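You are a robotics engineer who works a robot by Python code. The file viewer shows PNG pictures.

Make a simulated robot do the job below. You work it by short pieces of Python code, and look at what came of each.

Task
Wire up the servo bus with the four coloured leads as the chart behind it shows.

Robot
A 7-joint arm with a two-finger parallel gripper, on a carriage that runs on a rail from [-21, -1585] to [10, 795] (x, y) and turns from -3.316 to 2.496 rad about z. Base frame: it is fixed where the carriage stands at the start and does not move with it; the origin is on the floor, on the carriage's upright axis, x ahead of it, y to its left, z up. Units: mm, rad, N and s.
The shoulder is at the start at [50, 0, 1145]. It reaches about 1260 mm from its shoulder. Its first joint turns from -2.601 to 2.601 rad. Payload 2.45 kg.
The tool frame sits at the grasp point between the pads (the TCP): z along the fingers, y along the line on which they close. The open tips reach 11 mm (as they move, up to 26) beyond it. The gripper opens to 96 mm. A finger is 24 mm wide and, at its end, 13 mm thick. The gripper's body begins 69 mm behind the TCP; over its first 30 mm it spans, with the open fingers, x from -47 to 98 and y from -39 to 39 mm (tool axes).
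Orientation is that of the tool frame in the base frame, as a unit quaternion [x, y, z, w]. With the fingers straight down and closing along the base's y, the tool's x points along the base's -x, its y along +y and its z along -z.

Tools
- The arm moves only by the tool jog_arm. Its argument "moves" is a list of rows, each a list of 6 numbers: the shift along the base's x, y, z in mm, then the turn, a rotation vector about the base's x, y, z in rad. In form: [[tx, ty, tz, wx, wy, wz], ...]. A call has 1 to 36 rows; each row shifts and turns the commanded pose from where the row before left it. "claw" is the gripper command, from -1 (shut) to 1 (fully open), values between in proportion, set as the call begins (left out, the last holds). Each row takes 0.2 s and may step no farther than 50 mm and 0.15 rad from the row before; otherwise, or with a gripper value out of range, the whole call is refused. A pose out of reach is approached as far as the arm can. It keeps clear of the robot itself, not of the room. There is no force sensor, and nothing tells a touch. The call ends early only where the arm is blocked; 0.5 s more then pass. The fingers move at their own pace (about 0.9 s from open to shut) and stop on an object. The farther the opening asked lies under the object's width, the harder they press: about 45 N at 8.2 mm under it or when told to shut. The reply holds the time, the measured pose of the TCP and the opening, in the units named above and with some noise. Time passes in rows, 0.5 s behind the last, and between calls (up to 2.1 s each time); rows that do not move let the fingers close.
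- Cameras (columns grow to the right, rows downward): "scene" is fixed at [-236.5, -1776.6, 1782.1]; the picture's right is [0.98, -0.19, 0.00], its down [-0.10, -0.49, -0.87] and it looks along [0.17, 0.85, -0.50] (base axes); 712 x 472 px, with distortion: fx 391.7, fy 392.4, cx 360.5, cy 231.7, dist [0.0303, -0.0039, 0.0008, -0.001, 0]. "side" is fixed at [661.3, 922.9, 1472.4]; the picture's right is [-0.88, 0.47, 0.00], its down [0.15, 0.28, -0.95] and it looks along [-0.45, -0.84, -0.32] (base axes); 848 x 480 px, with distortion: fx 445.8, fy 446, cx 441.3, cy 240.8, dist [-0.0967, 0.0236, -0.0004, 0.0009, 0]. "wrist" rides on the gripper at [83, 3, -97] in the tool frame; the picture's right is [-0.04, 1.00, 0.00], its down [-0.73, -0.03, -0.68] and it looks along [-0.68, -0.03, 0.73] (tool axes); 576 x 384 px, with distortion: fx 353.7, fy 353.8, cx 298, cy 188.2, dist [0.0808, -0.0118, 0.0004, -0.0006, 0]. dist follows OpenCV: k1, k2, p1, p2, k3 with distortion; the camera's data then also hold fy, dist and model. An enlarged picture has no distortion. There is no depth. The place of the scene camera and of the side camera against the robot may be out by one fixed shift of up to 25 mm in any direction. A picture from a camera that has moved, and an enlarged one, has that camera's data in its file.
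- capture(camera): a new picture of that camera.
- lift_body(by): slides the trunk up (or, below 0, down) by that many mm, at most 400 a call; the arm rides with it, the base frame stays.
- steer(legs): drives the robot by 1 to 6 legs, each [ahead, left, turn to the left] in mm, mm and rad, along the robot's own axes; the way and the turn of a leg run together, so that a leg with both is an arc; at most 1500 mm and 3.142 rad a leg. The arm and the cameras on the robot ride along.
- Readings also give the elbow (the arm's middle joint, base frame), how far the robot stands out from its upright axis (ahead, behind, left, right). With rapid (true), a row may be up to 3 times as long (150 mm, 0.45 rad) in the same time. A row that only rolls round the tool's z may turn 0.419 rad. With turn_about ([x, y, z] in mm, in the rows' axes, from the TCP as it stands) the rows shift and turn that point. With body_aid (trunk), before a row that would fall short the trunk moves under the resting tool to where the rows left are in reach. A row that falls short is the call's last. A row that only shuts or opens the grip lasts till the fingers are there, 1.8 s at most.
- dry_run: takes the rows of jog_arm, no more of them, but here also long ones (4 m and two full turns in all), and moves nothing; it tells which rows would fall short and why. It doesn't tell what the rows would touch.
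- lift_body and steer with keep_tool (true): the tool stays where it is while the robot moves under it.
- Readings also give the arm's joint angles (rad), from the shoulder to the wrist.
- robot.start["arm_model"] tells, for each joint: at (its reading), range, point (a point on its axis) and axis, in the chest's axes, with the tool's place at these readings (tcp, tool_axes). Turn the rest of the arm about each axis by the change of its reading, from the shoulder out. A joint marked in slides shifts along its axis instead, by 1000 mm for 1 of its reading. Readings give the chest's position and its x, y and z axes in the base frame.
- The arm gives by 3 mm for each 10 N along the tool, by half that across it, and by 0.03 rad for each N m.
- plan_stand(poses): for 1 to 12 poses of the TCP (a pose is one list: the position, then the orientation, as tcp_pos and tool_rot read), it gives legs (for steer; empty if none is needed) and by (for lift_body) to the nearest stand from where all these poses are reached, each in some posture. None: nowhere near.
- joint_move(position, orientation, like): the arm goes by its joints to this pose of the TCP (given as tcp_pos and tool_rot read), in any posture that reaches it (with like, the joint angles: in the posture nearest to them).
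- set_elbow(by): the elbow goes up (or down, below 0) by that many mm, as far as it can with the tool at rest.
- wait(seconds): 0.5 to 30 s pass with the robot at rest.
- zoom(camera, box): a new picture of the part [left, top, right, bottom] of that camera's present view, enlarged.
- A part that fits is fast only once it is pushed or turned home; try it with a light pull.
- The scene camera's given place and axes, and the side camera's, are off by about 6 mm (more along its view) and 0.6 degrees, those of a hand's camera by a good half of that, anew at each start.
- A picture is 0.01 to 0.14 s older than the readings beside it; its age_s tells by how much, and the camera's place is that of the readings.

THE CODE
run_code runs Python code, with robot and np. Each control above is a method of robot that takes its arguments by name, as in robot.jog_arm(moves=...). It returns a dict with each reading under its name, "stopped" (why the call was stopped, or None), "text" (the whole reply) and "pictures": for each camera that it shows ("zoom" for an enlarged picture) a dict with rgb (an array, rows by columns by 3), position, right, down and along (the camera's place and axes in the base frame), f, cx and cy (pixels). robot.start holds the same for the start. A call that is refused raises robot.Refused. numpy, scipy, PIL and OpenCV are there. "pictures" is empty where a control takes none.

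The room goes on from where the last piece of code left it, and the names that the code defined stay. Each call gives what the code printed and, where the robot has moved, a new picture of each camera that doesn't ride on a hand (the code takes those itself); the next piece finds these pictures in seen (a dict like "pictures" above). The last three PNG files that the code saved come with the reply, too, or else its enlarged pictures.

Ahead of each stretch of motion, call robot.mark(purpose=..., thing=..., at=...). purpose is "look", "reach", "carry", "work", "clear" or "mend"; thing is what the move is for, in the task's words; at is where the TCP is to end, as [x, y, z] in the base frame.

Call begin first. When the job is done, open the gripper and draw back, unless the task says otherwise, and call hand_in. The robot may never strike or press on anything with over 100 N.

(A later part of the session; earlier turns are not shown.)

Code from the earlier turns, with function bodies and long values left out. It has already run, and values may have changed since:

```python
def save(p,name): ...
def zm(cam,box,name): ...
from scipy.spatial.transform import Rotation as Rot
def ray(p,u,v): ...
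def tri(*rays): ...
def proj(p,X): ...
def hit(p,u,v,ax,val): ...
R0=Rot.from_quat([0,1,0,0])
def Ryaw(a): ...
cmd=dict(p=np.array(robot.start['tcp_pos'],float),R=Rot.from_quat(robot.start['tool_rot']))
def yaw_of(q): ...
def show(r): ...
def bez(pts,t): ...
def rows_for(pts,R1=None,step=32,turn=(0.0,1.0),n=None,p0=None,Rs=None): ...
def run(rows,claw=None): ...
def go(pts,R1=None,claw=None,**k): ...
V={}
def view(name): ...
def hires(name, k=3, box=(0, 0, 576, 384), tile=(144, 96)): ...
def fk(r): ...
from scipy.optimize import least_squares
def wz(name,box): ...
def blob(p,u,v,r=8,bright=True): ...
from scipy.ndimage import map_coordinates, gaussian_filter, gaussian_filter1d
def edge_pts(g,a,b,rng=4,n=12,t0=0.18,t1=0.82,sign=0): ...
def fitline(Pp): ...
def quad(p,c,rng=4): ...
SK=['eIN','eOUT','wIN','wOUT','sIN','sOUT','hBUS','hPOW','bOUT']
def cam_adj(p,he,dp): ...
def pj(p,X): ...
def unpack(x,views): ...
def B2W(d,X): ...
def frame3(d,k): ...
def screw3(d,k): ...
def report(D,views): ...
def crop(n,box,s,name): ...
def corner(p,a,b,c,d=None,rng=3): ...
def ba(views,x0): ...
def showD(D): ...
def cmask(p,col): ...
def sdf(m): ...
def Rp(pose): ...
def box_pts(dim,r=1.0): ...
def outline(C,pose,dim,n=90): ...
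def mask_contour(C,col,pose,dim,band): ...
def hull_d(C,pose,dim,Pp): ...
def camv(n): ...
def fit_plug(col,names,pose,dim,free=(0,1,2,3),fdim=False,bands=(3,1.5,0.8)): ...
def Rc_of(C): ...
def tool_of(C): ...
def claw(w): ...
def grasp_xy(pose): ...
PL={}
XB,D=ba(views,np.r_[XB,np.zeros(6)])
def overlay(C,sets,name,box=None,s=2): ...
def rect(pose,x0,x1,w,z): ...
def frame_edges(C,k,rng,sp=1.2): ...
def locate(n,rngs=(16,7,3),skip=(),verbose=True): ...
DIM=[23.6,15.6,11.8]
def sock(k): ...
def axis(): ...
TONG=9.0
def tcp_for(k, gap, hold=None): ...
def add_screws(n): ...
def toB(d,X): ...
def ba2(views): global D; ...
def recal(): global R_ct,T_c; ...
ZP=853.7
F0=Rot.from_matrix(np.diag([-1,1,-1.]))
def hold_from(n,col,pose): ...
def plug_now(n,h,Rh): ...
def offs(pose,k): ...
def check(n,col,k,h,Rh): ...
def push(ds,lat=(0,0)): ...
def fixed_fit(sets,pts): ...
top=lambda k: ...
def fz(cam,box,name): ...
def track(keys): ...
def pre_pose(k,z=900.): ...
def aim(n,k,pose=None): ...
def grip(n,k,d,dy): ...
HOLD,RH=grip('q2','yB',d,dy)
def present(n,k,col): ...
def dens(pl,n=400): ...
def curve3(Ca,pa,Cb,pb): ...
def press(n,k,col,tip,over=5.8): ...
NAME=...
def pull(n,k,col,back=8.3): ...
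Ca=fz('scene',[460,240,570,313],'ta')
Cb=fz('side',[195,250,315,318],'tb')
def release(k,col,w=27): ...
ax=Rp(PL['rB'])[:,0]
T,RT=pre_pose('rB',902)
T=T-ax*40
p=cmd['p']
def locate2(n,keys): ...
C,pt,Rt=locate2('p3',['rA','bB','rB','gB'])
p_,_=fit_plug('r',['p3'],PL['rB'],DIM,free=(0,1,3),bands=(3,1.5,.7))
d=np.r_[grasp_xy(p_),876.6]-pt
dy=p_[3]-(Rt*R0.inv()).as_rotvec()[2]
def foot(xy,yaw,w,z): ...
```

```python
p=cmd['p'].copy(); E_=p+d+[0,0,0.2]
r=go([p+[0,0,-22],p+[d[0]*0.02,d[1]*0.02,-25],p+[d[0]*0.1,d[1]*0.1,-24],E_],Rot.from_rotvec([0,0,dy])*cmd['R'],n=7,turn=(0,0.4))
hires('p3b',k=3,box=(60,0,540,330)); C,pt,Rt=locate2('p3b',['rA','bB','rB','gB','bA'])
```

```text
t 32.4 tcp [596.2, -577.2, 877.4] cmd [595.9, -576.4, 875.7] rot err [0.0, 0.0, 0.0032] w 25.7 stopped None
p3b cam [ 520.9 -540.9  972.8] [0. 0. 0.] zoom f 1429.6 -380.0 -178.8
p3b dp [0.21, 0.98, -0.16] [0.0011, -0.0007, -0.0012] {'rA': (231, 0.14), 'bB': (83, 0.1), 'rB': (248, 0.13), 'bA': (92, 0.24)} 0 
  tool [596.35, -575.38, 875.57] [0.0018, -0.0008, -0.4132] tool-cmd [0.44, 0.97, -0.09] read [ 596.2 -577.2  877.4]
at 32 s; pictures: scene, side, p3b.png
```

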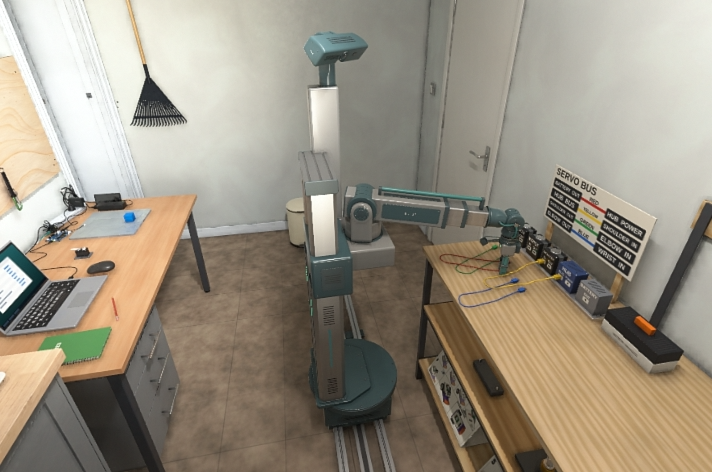

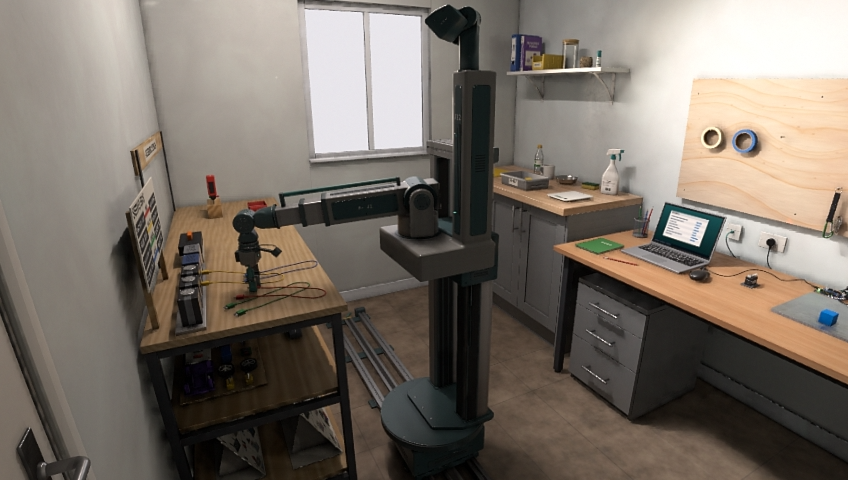

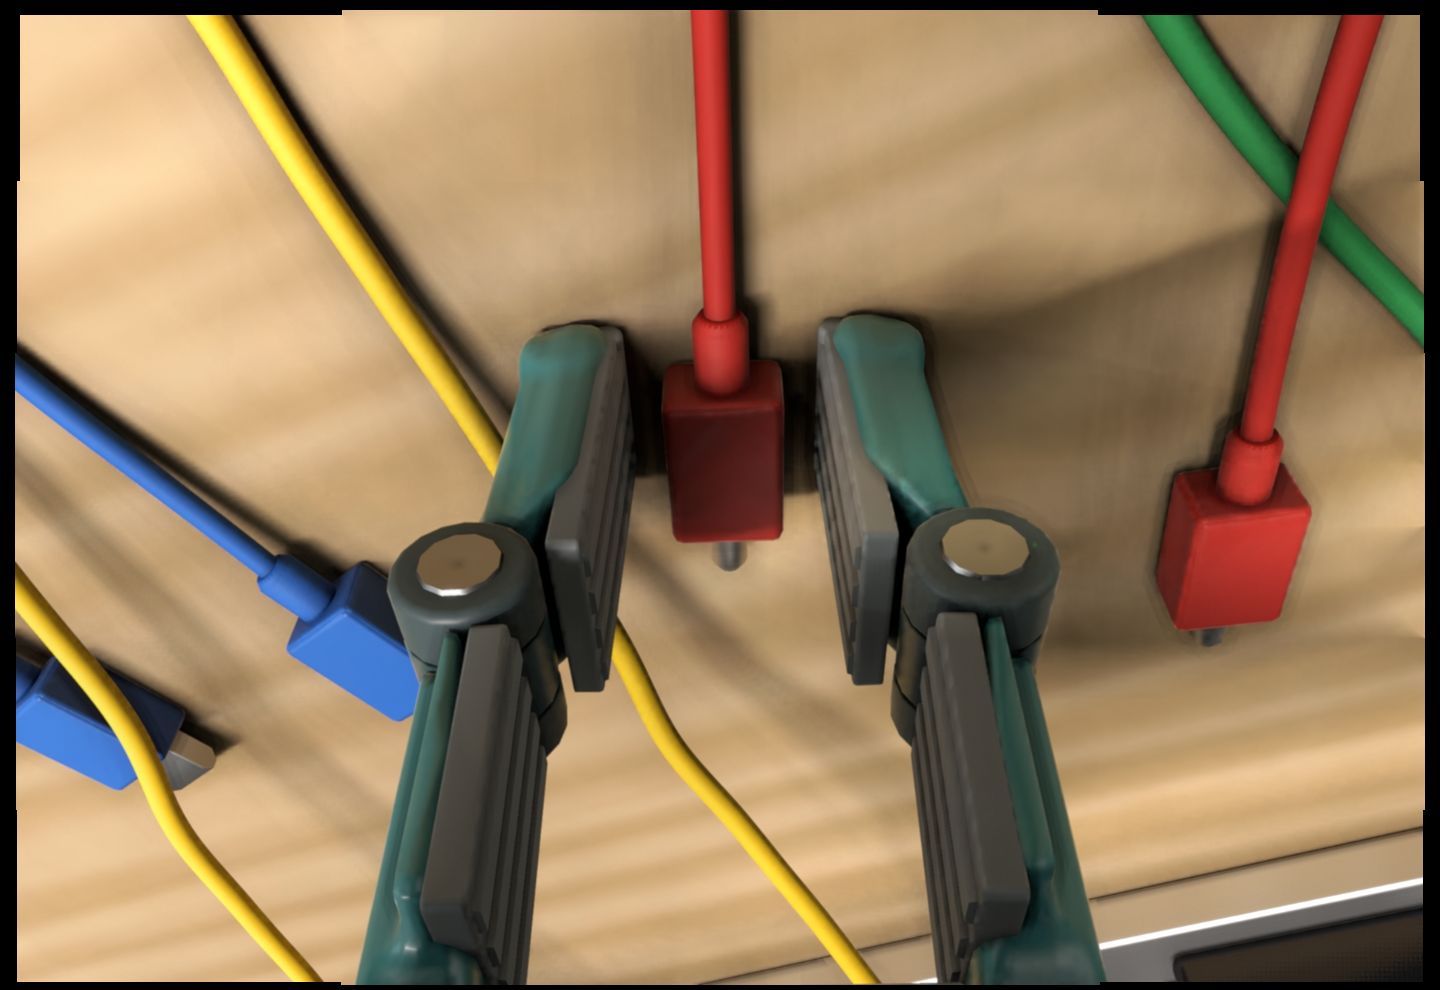

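```python
run([[0]*6],claw=-1)
hires('q3',k=3,box=(60,0,540,330)); C,pt,Rt=locate2('q3',['rA','bB','bA'])
HOLD,RH=hold_from('q3','r',PL['rB'])
print(robot.dry_run(moves=[[0,0,90,0,0,0],[30,-270,0,0,0,0.4],[105,0,-50,0,0,0]])['text'])
```

```text
t 33.4 tcp [596.4, -577.2, 877.4] cmd [595.9, -576.4, 875.7] rot err [0.0, 0.0, 0.0032] w 16.1 stopped None
q3 cam [ 521.1 -540.9  972.8] [0. 0. 0.] zoom f 1429.6 -380.0 -178.8
q3 dp [-0.04, 0.88, -0.03] [0.0018, -0.0011, -0.001] {'rA': (231, 0.13), 'bB': (75, 0.12), 'bA': (117, 0.2)} 0 
  tool [596.35, -575.42, 875.71] [0.0023, -0.0011, -0.4129] tool-cmd [0.44, 0.93, 0.05] read [ 596.4 -577.2  877.4]
r pose [612.65, -582.89, 853.7] [-0.3942, 0.0, 0.0] dim [23.6, 15.6, 11.8] med 0.094 174
hold [-17.9   -0.36  22.03] [0.0025, 0.0007, -0.0187]
every row is in reach
at 33 s; pictures: scene, side, q3.png
```

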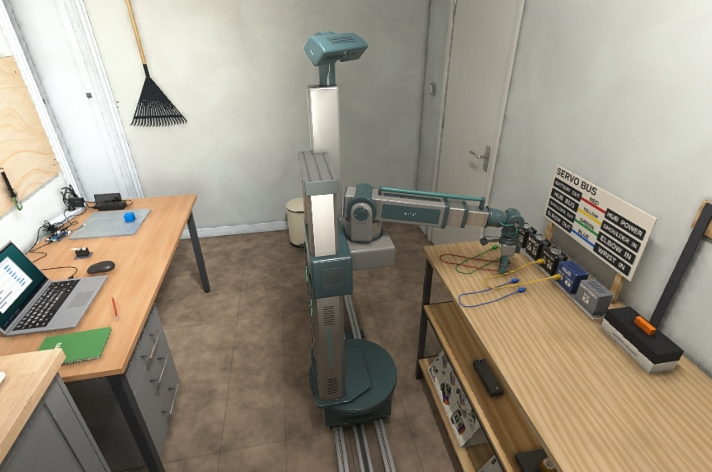

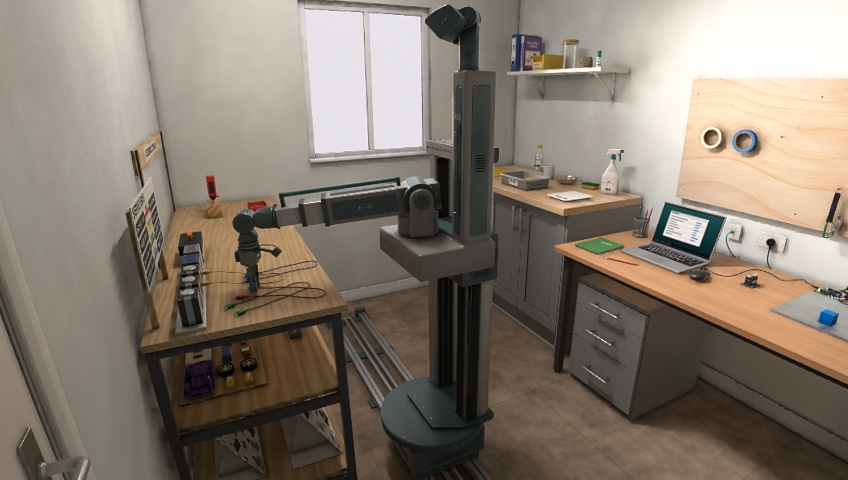

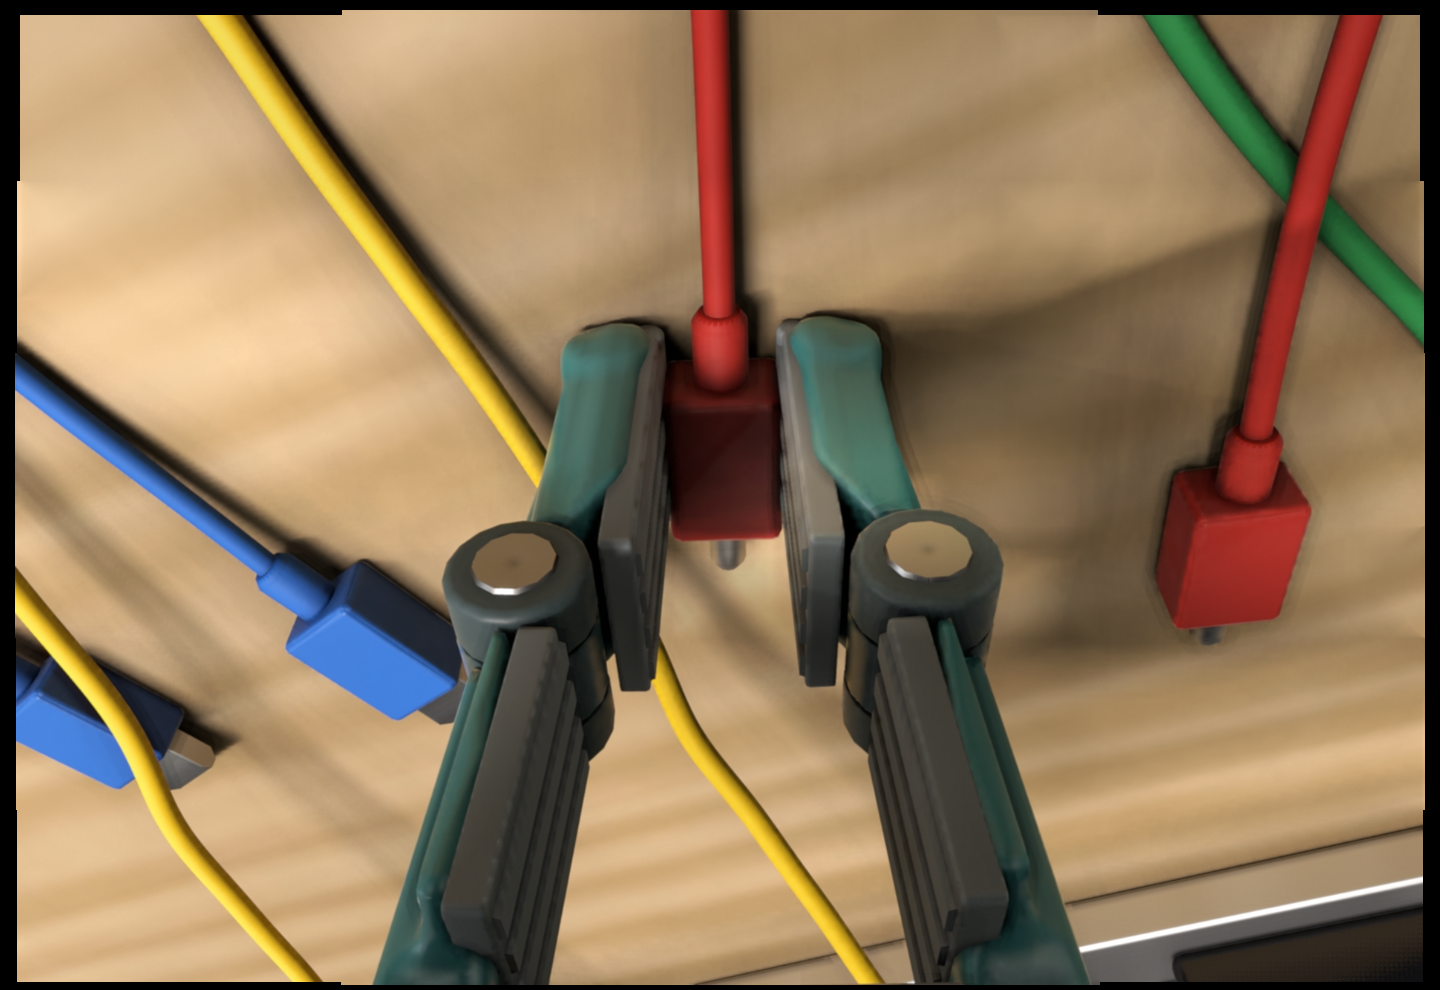

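```python
HOLD=np.array([-17.9,-0.28,22.1]); RH=Rot.from_rotvec([0.0005,0.0,-0.003])*F0
OFF=np.array([1.0,-0.7,1.8])
T=tcp_for('bOUT',TONG+5)-OFF; print(T)
robot.mark(purpose='carry',thing='red lead, first plug to BATTERY OUT',at=(T+[14,0,0]).tolist())
pts=[[594,-574,990],[590,-620,985],[590,-800,985],[620,T[1]-4,945],[T[0]-45,T[1],T[2]],T]
rows=rows_for(pts,Ryaw(D['psi']),step=28,turn=(0.35,0.9)); print((cmd['p']+np.cumsum(np.array(rows)[:,:3],0)).round(0).tolist())
r=run(rows)
tip=present('k1','bOUT','r'); Ca=fz('scene',[445,235,595,335],'ta')
```

```text
[ 727.14 -841.59  912.63]
[[596.0, -576.0, 889.0], [595.0, -578.0, 908.0], [594.0, -585.0, 932.0], [594.0, -603.0, 954.0], [594.0, -632.0, 967.0], [596.0, -666.0, 972.0], [600.0, -702.0, 972.0], [606.0, -738.0, 968.0], [616.0, -772.0, 961.0], [630.0, -802.0, 951.0], [649.0, -824.0, 938.0], [673.0, -836.0, 926.0], [695.0, -841.0, 918.0], [714.0, -842.0, 914.0], [727.0, -842.0, 913.0]]
t 36.9 tcp [730.0, -844.7, 913.1] cmd [727.1, -841.6, 912.6] rot err [-0.0, -0.004, 0.0036] w 16.1 stopped None
k1 cam [ 645.5 -838.7 1009.3] [0. 0. 0.] zoom f 1429.6 -380.0 -178.8
k1 dp [0.51, -0.18, 0.69] [-0.0011, -0.0002, 0.0003] med px 0.09 {'hPOW': 46, 'bOUT': 22} 
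  tool [729.5, -841.52, 913.22] [0.0029, -0.0041, -0.0056] tool-cmd [2.37, 0.07, 0.59]
pred [ 747.49 -841.83  891.19] [-0.0026, -0.0041, 0.0024] tip, front rel. socket [-3.55  1.04 -1.1 ] [-12.55   0.96  -1.14]
r pose [747.42, -841.75, 891.19] [-0.0036, -0.0041, 0.0024] dim [23.6, 15.6, 11.8] med 0.175 241
fit tip, front [-3.63  1.12 -1.1 ] [-12.63   1.05  -1.14]
at 37 s; pictures: scene, side, k1.png, o.png, ta.png
```

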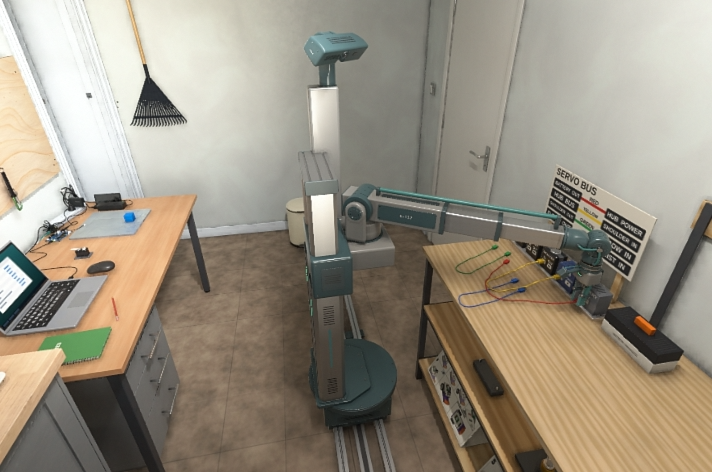

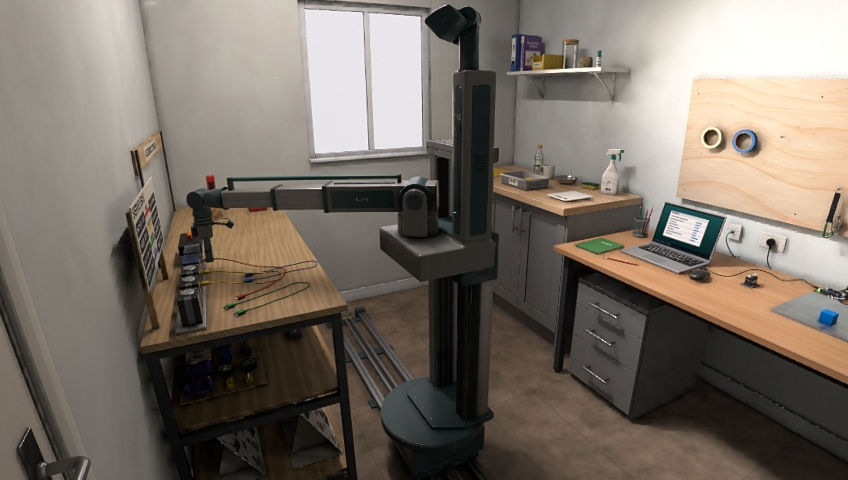

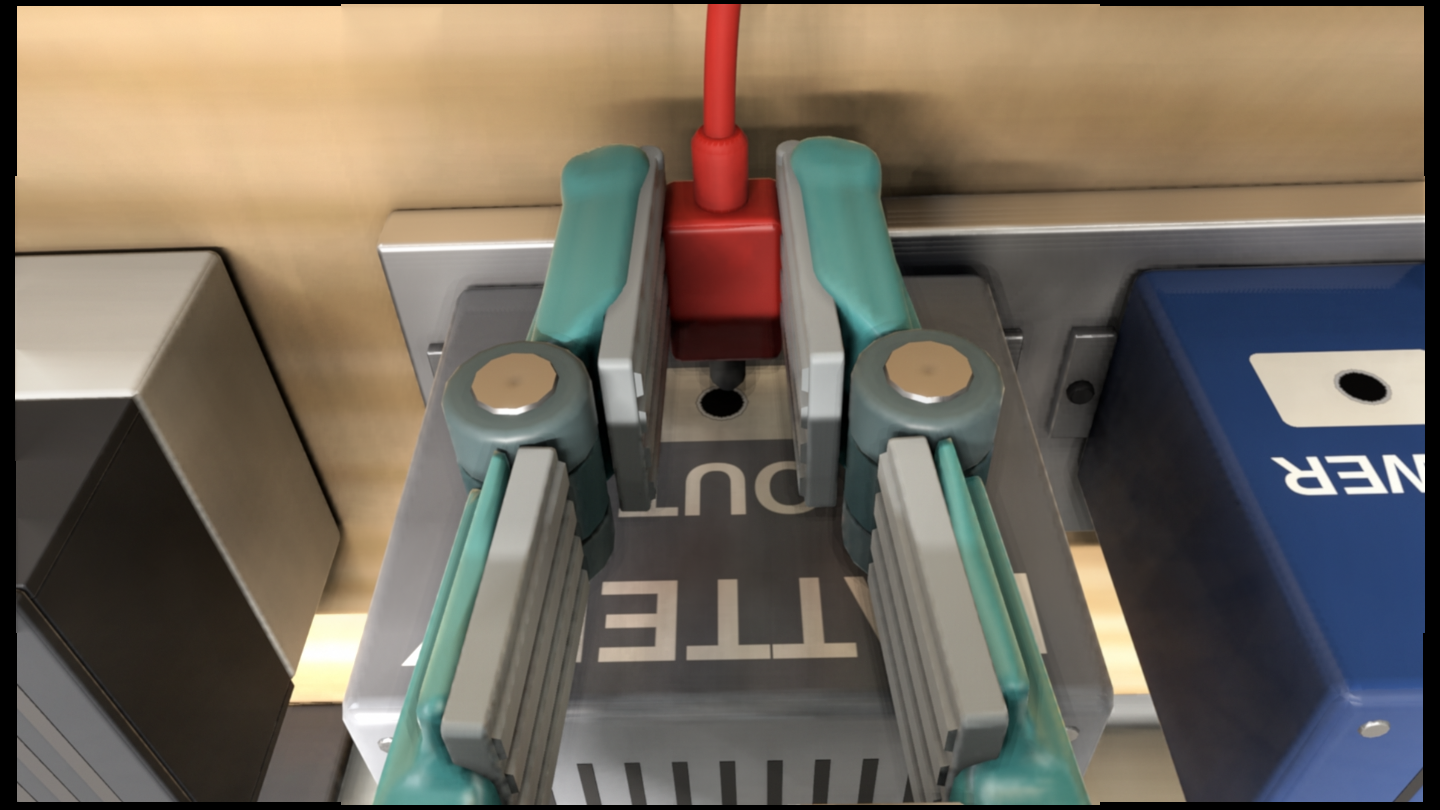

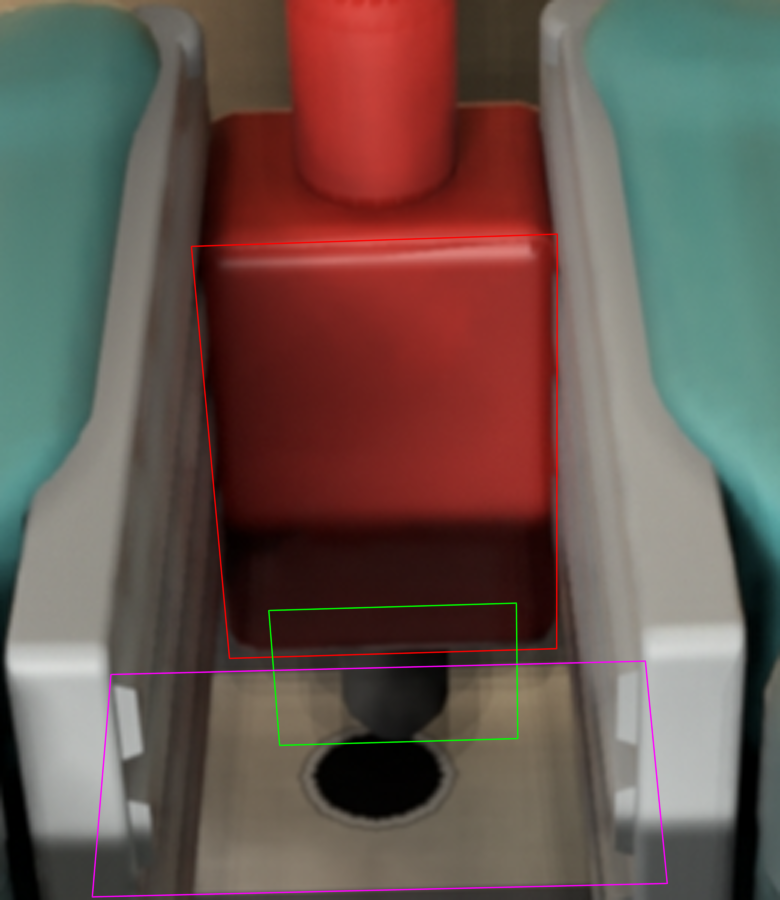

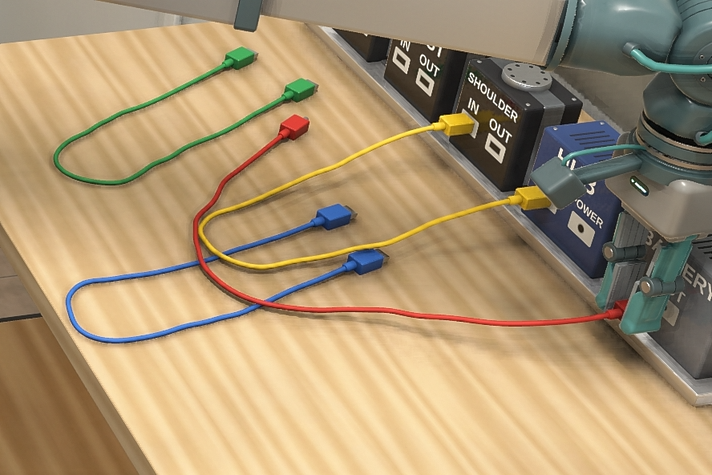

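```python
front=press('k2','bOUT','r',tip,over=6.5)
```

```text
t 38.4 tcp [742.5, -843.8, 913.4] cmd [746.2, -842.9, 913.7] rot err [0.004, 0.006, 0.0016] w 16.1 stopped None
k2 cam [ 659.5 -839.7 1012.8] [0. 0. 0.] zoom f 1429.6 -380.0 -178.8
k2 dp [-0.12, -0.27, -0.34] [-0.0001, 0.0001, -0.0001] med px 0.03 {'hPOW': 38} 
  tool [741.86, -842.41, 914.83] [0.0053, 0.0063, -0.0061] tool-cmd [-4.31, 0.44, 1.1]
pred [ 759.62 -842.68  892.61] [-0.0031, 0.0063, 0.0048] tip, front rel. socket [8.59 0.33 0.23] [-0.41  0.26  0.28]
r pose [760.03, -842.67, 892.61] [-0.0085, 0.0063, 0.0048] dim [23.6, 15.6, 11.8] med 0.151 184
fit tip, front [8.99 0.3  0.23] [-0.01  0.27  0.28]
at 38 s; pictures: scene, side, k2.png, o.png
```

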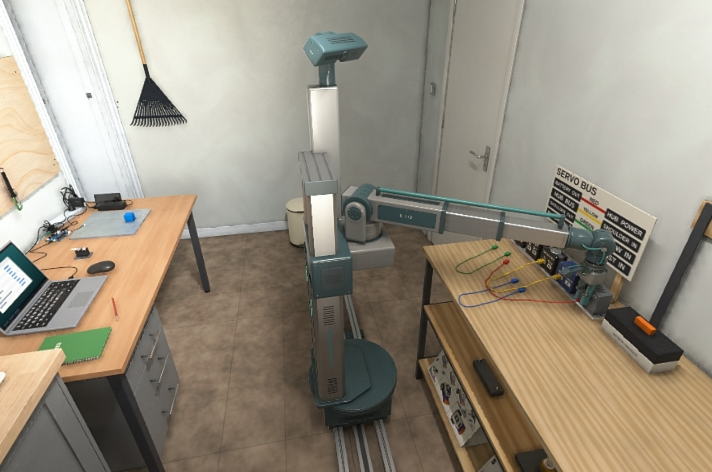

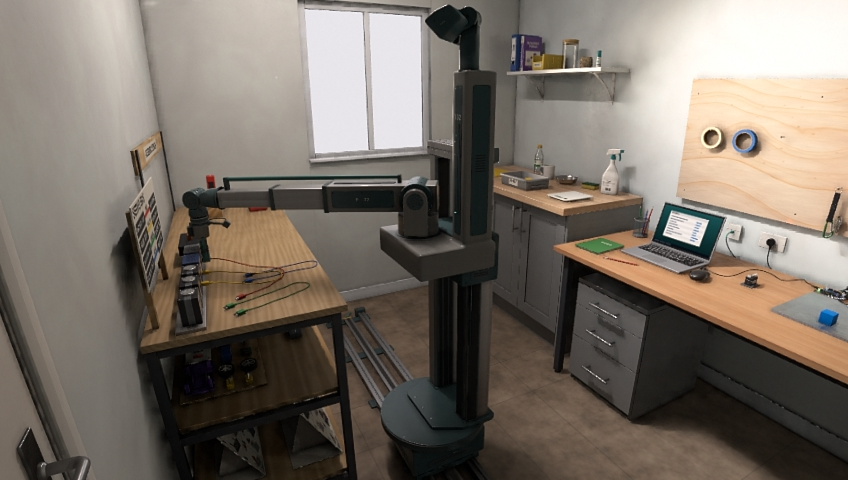

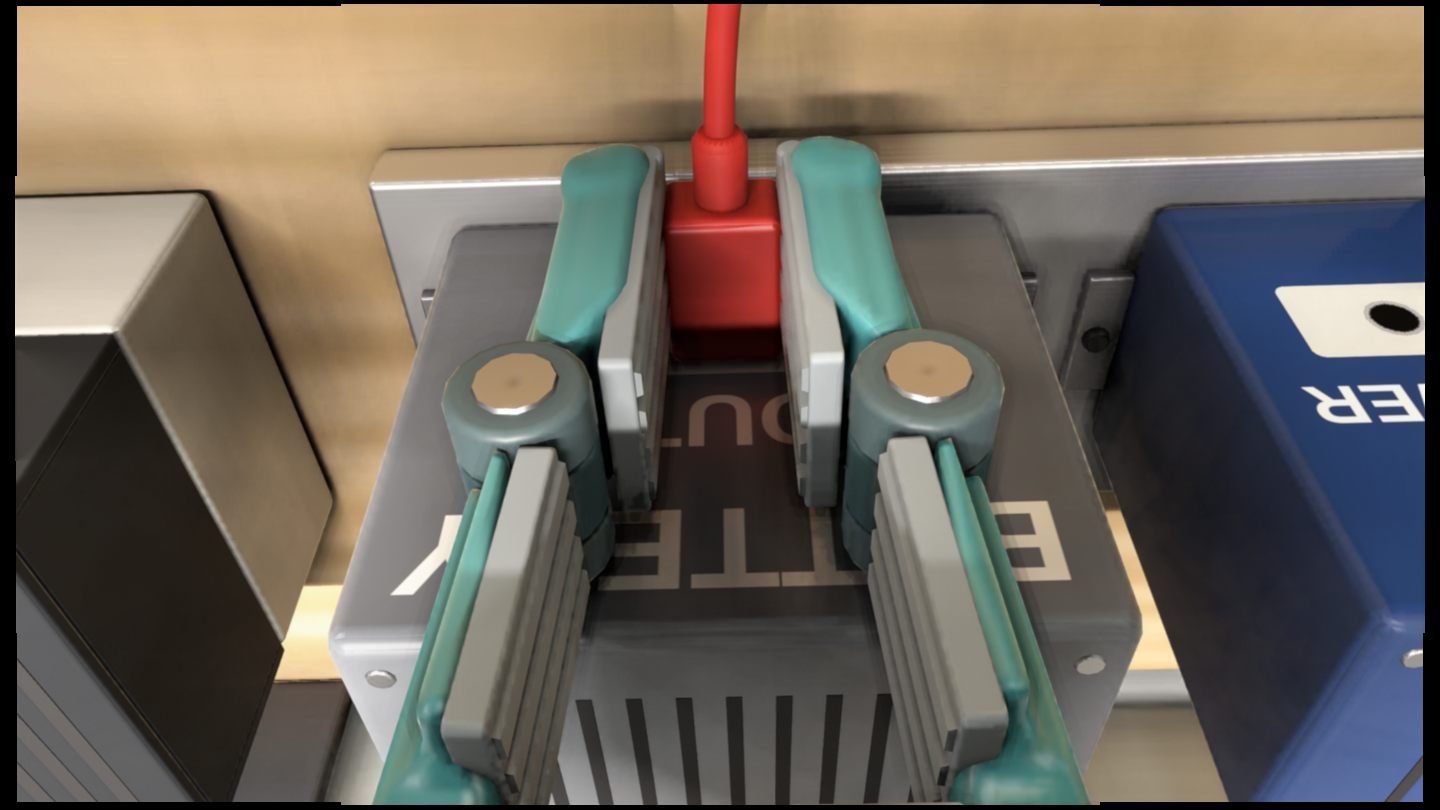

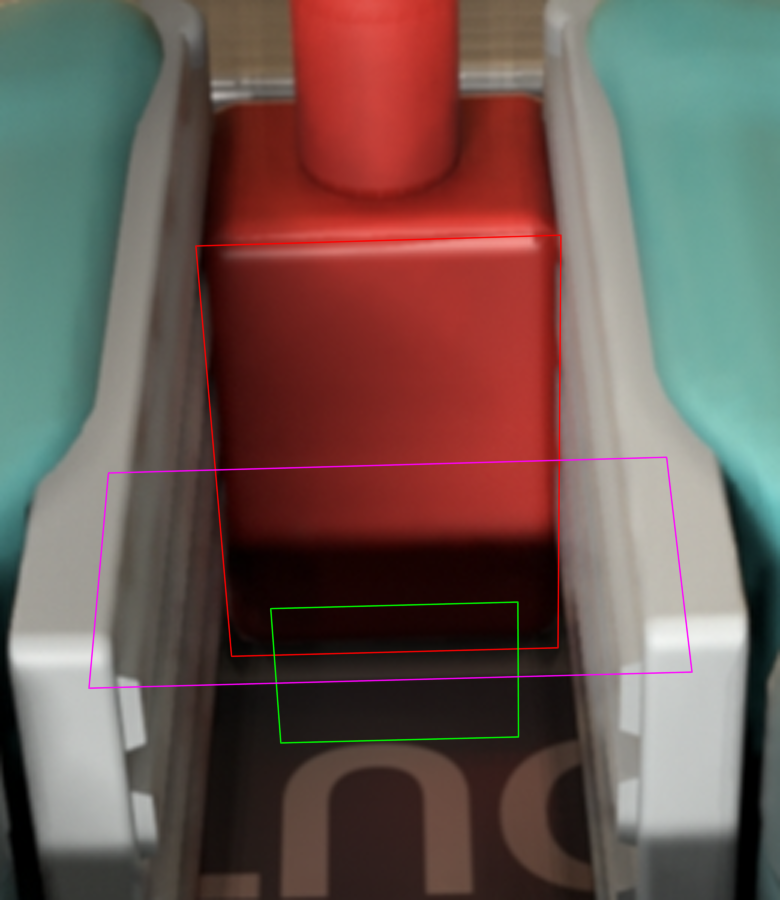

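```python
pull('k3','bOUT','r',8.6)
Ca=fz('scene',[460,240,570,313],'ta'); Cb=fz('side',[195,250,315,318],'tb')
```

```text
t 39.1 tcp [742.1, -843.7, 913.0] cmd [737.6, -842.8, 913.7] rot err [-0.0001, -0.01, 0.0036] w 16.1 stopped None
k3 cam [ 656.9 -840.1 1011.1] [0. 0. 0.] zoom f 1429.6 -380.0 -178.8
k3 dp [0.34, 0.43, 0.07] [0.0001, -0.0003, 0.0001] med px 0.02 {'hPOW': 38} 
  tool [741.14, -842.5, 914.76] [0.0027, -0.0083, -0.0076] tool-cmd [3.56, 0.26, 1.03]
front rel. socket [-0.81  0.08  0.47]
at 39 s; pictures: scene, side, k3.png, ta.png, tb.png
```

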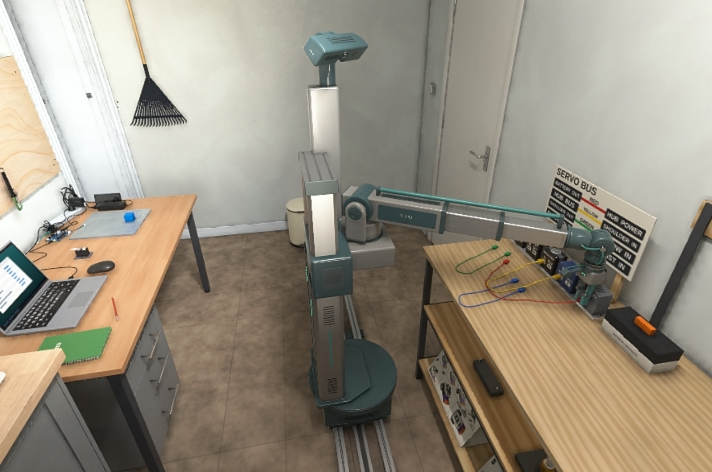

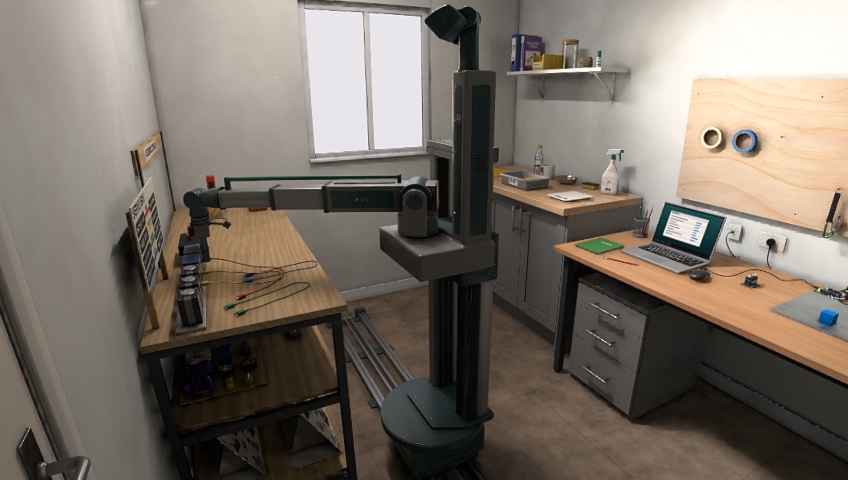

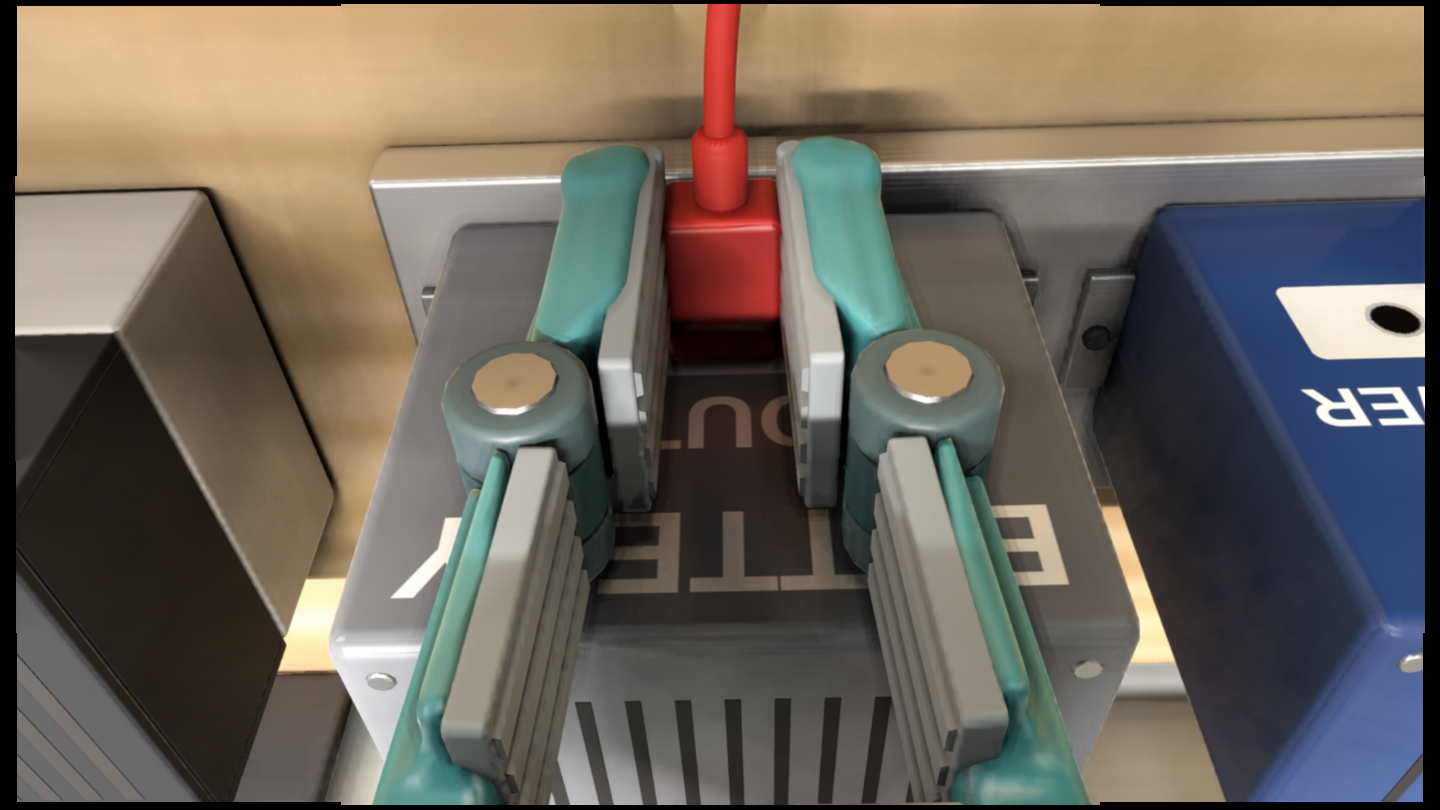

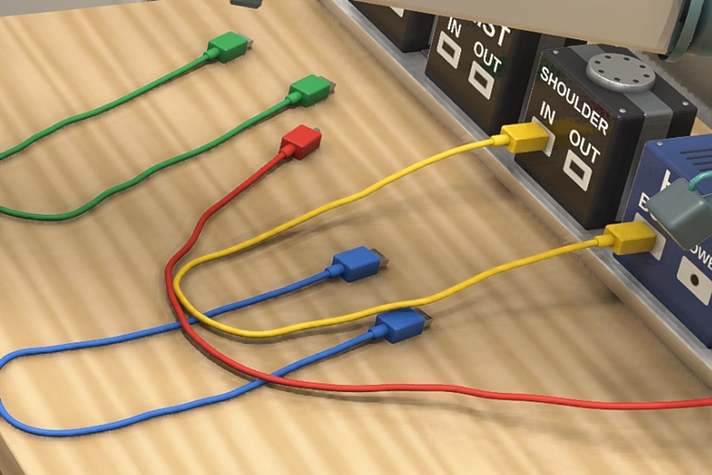

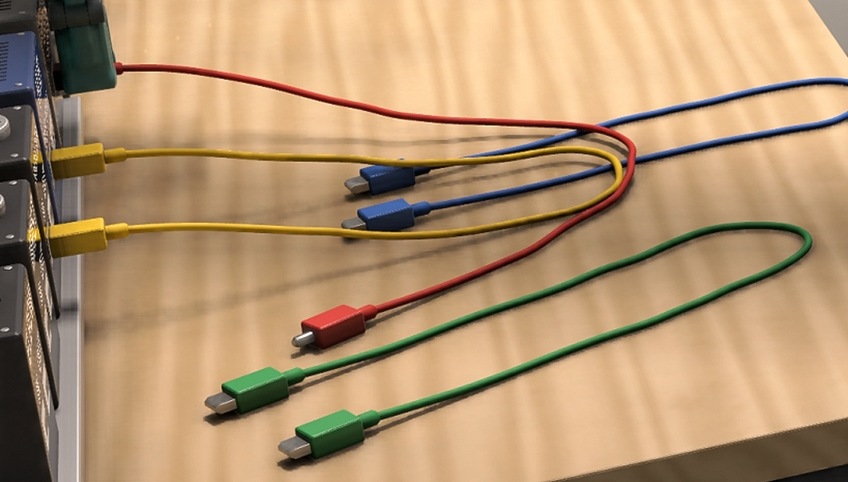

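```python
def nose(n,v0=352,v1=385):
    g=V[n]['rgb'][:,700:760].astype(float).mean(2).mean(1); gr=gaussian_filter1d(g,1.0,order=1)
    def pk(a,b,sg):
        j=a+np.argmax(sg*gr[a:b]); return j+0.5*(gr[j-1]-gr[j+1])/(gr[j-1]-2*gr[j]+gr[j+1])
    r_=V[n]['rgb'][:,672:686].astype(float).mean(1); c=r_.max(1)-r_.min(1); gc=gaussian_filter1d(V[n]['rgb'][:,752:772].astype(float).min(2).mean(1),1.0,order=1)
    j=200+np.argmax(gc[200:235]); rear=j+0.5*(gc[j-1]-gc[j+1])/(gc[j-1]-2*gc[j]+gc[j+1])
    return round(pk(v0,v1,-1),2),round(rear,2)
for n in['i3','i4','i5','j2','j3','k2','k3']: f,rr=nose(n); print(n,'frame edge',f,'plug rear edge',rr,'diff',round(f-rr,2))
X=tri(ray(Ca,301,137),ray(Cb,334,316))[0]; print(X)
p0=np.r_[X[:2]+12*np.array([np.cos(.6),np.sin(.6)]),ZP,0.6,0,0]
p_,_=fit_plug('r',[Ca,Cb],p0,DIM,free=(0,1,3),bands=(5,3,1.5,1)); PL['rA']=p_
print(grasp_xy(p_), [hit(Ca,*uv,2,851).round(0) for uv in[(283,153),(245,185),(208,214),(190,245),(169,280)]])
print('green B',[hit(Ca,*uv,2,851).round(0) for uv in[(288,101),(240,129),(190,156),(140,178)]])
```

```text
i3 frame edge 367.77 plug rear edge 207.19 diff 160.58
i4 frame edge 360.45 plug rear edge 207.15 diff 153.3
i5 frame edge 360.87 plug rear edge 207.29 diff 153.58
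j2 frame edge 360.05 plug rear edge 204.31 diff 155.74
j3 frame edge 360.93 plug rear edge 204.36 diff 156.57
k2 frame edge 372.85 plug rear edge 225.64 diff 147.21
k3 frame edge 374.03 plug rear edge 225.72 diff 148.31
[ 647.25 -519.28  858.18]
r pose [657.93, -511.58, 853.7] [0.5844, 0.0, 0.0] dim [23.6, 15.6, 11.8] med 0.297 102
[ 644.16 -520.68] [array([ 633., -524.,  851.]), array([ 591., -553.,  851.]), array([ 552., -577.,  851.]), array([ 526., -605.,  851.]), array([ 496., -635.,  851.])]
green B [array([ 668., -468.,  851.]), array([ 619., -493.,  851.]), array([ 572., -515.,  851.]), array([ 529., -532.,  851.])]
at 39 s; pictures: none, as the robot has not moved
```

```python
release('bOUT','r',27)
OFF=np.array([0.8,-0.2,1.2])
T,RT=pre_pose('rA',901); print(T)
robot.mark(purpose='reach',thing='red lead, second plug',at=np.r_[grasp_xy(PL['rA']),876].tolist())
p=cmd['p']
r=go([p+[-6,0,65],p+[-40,60,65],[T[0]+10,T[1]-40,978],[T[0],T[1],945],T],RT,step=32,turn=(0.15,0.85))
def aim2(n,k,keys,zg=876.6):
    hires(n,k=3,box=(60,0,540,330)); C,pt,Rt=locate2(n,keys)
    p,_=fit_plug(k[0],[n],np.r_[PL[k][:2],ZP,PL[k][3],0,0],DIM,free=(0,1,3),bands=(4,2,1,.6)); PL[k]=p
    d=np.r_[grasp_xy(p),zg]-pt; dy=p[3]-(Rt*R0.inv()).as_rotvec()[2]; print('to grasp',d,'yaw',round(dy,4)); return d,dy
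d,dy=aim2('p4','rA',['gA','gB'])
```

```text
t 39.9 tcp [737.6, -844.3, 914.6] cmd [737.6, -842.8, 913.7] rot err [0.002, -0.002, 0.0036] w 26.7 stopped None
[ 643.36 -520.48  899.8 ]
t 43.0 tcp [644.8, -521.2, 900.7] cmd [643.4, -520.5, 899.8] rot err [-0.0033, -0.0031, 0.0037] w 26.7 stopped None
p4 cam [ 572.9 -563.7  998.2] [0. 0. 0.] zoom f 1429.6 -380.0 -178.8
p4 dp [1.02, 0.37, -0.39] [0.0003, -0.0004, -0.0008] {'gA': (164, 0.12), 'gB': (91, 0.19)} 75 
  tool [644.71, -519.76, 900.69] [-0.0034, -0.0007, 0.5853] tool-cmd [1.34, 0.72, 0.89] read [ 644.8 -521.2  900.7]
r pose [658.39, -512.59, 853.7] [0.5193, 0.0, 0.0] dim [23.6, 15.6, 11.8] med 0.118 228
to grasp [ -0.64  -1.02 -24.09] yaw -0.066
at 43 s; pictures: scene, side, p4.png
```

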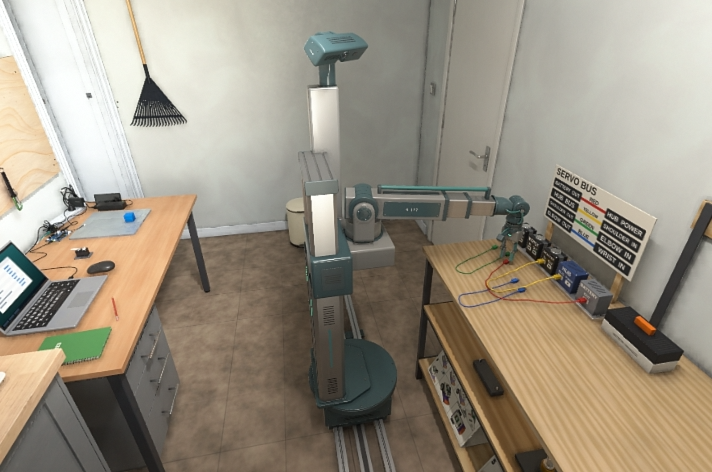

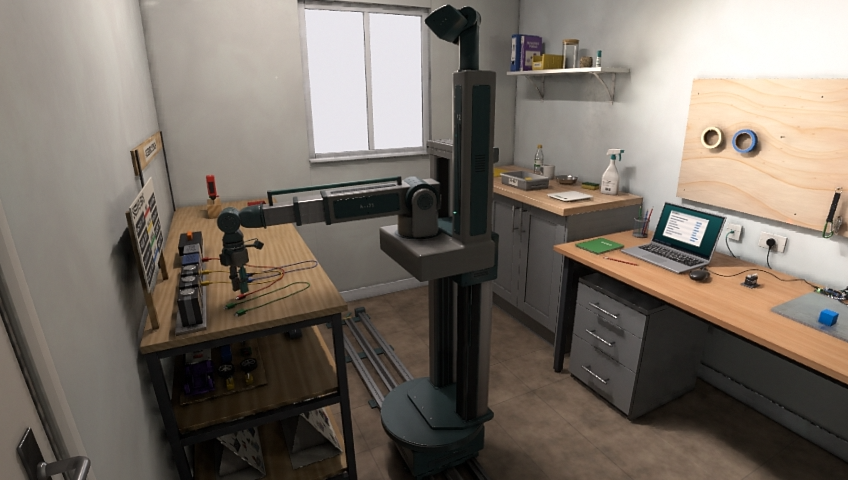

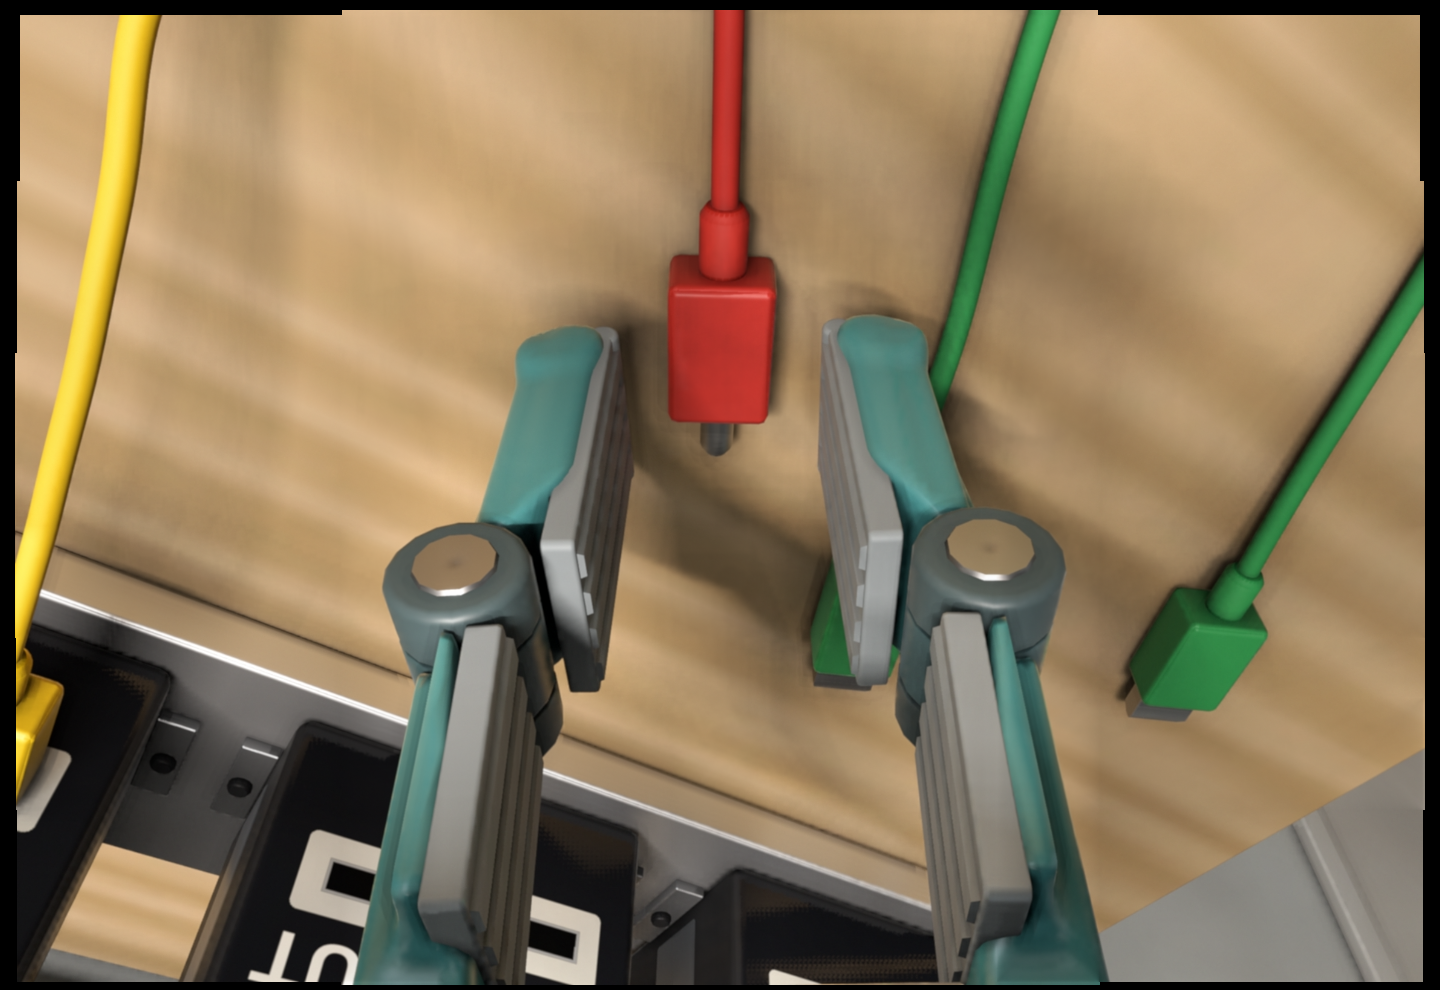

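```python
def grip2(n,k,d,dy,keys):
    go([cmd['p']+d],Rot.from_rotvec([0,0,dy])*cmd['R'],n=3,turn=(0,0.7))
    run([[0]*6],claw=-1)
    hires(n,k=3,box=(60,0,540,330)); locate2(n,keys)
    return hold_from(n,k[0],PL[k])
HOLD,RH=grip2('q4','rA',d,dy,['gA','gB'])
```

```text
t 44.0 tcp [644.3, -521.8, 877.1] cmd [642.7, -521.5, 875.7] rot err [-0.0034, -0.003, 0.0057] w 26.7 stopped None
t 45.0 tcp [644.4, -522.1, 877.0] cmd [642.7, -521.5, 875.7] rot err [-0.0034, -0.003, 0.0057] w 15.9 stopped None
q4 cam [ 569.7 -559.5  972.7] [0. 0. 0.] zoom f 1429.6 -380.0 -178.8
q4 dp [0.46, -0.7, -0.07] [-0.0007, -0.0006, 0.0001] {'gA': (181, 0.13), 'gB': (33, 0.23)} 11 
  tool [643.55, -521.06, 875.54] [-0.0016, -0.0006, 0.5213] tool-cmd [0.83, 0.44, -0.16] read [ 644.4 -522.1  877. ]
r pose [658.56, -512.72, 853.7] [0.524, 0.0, 0.0] dim [23.6, 15.6, 11.8] med 0.157 241
hold [-17.17  -0.21  21.85] [-0.0017, 0.0002, -0.0027]
at 45 s; pictures: scene, side, q4.png
```

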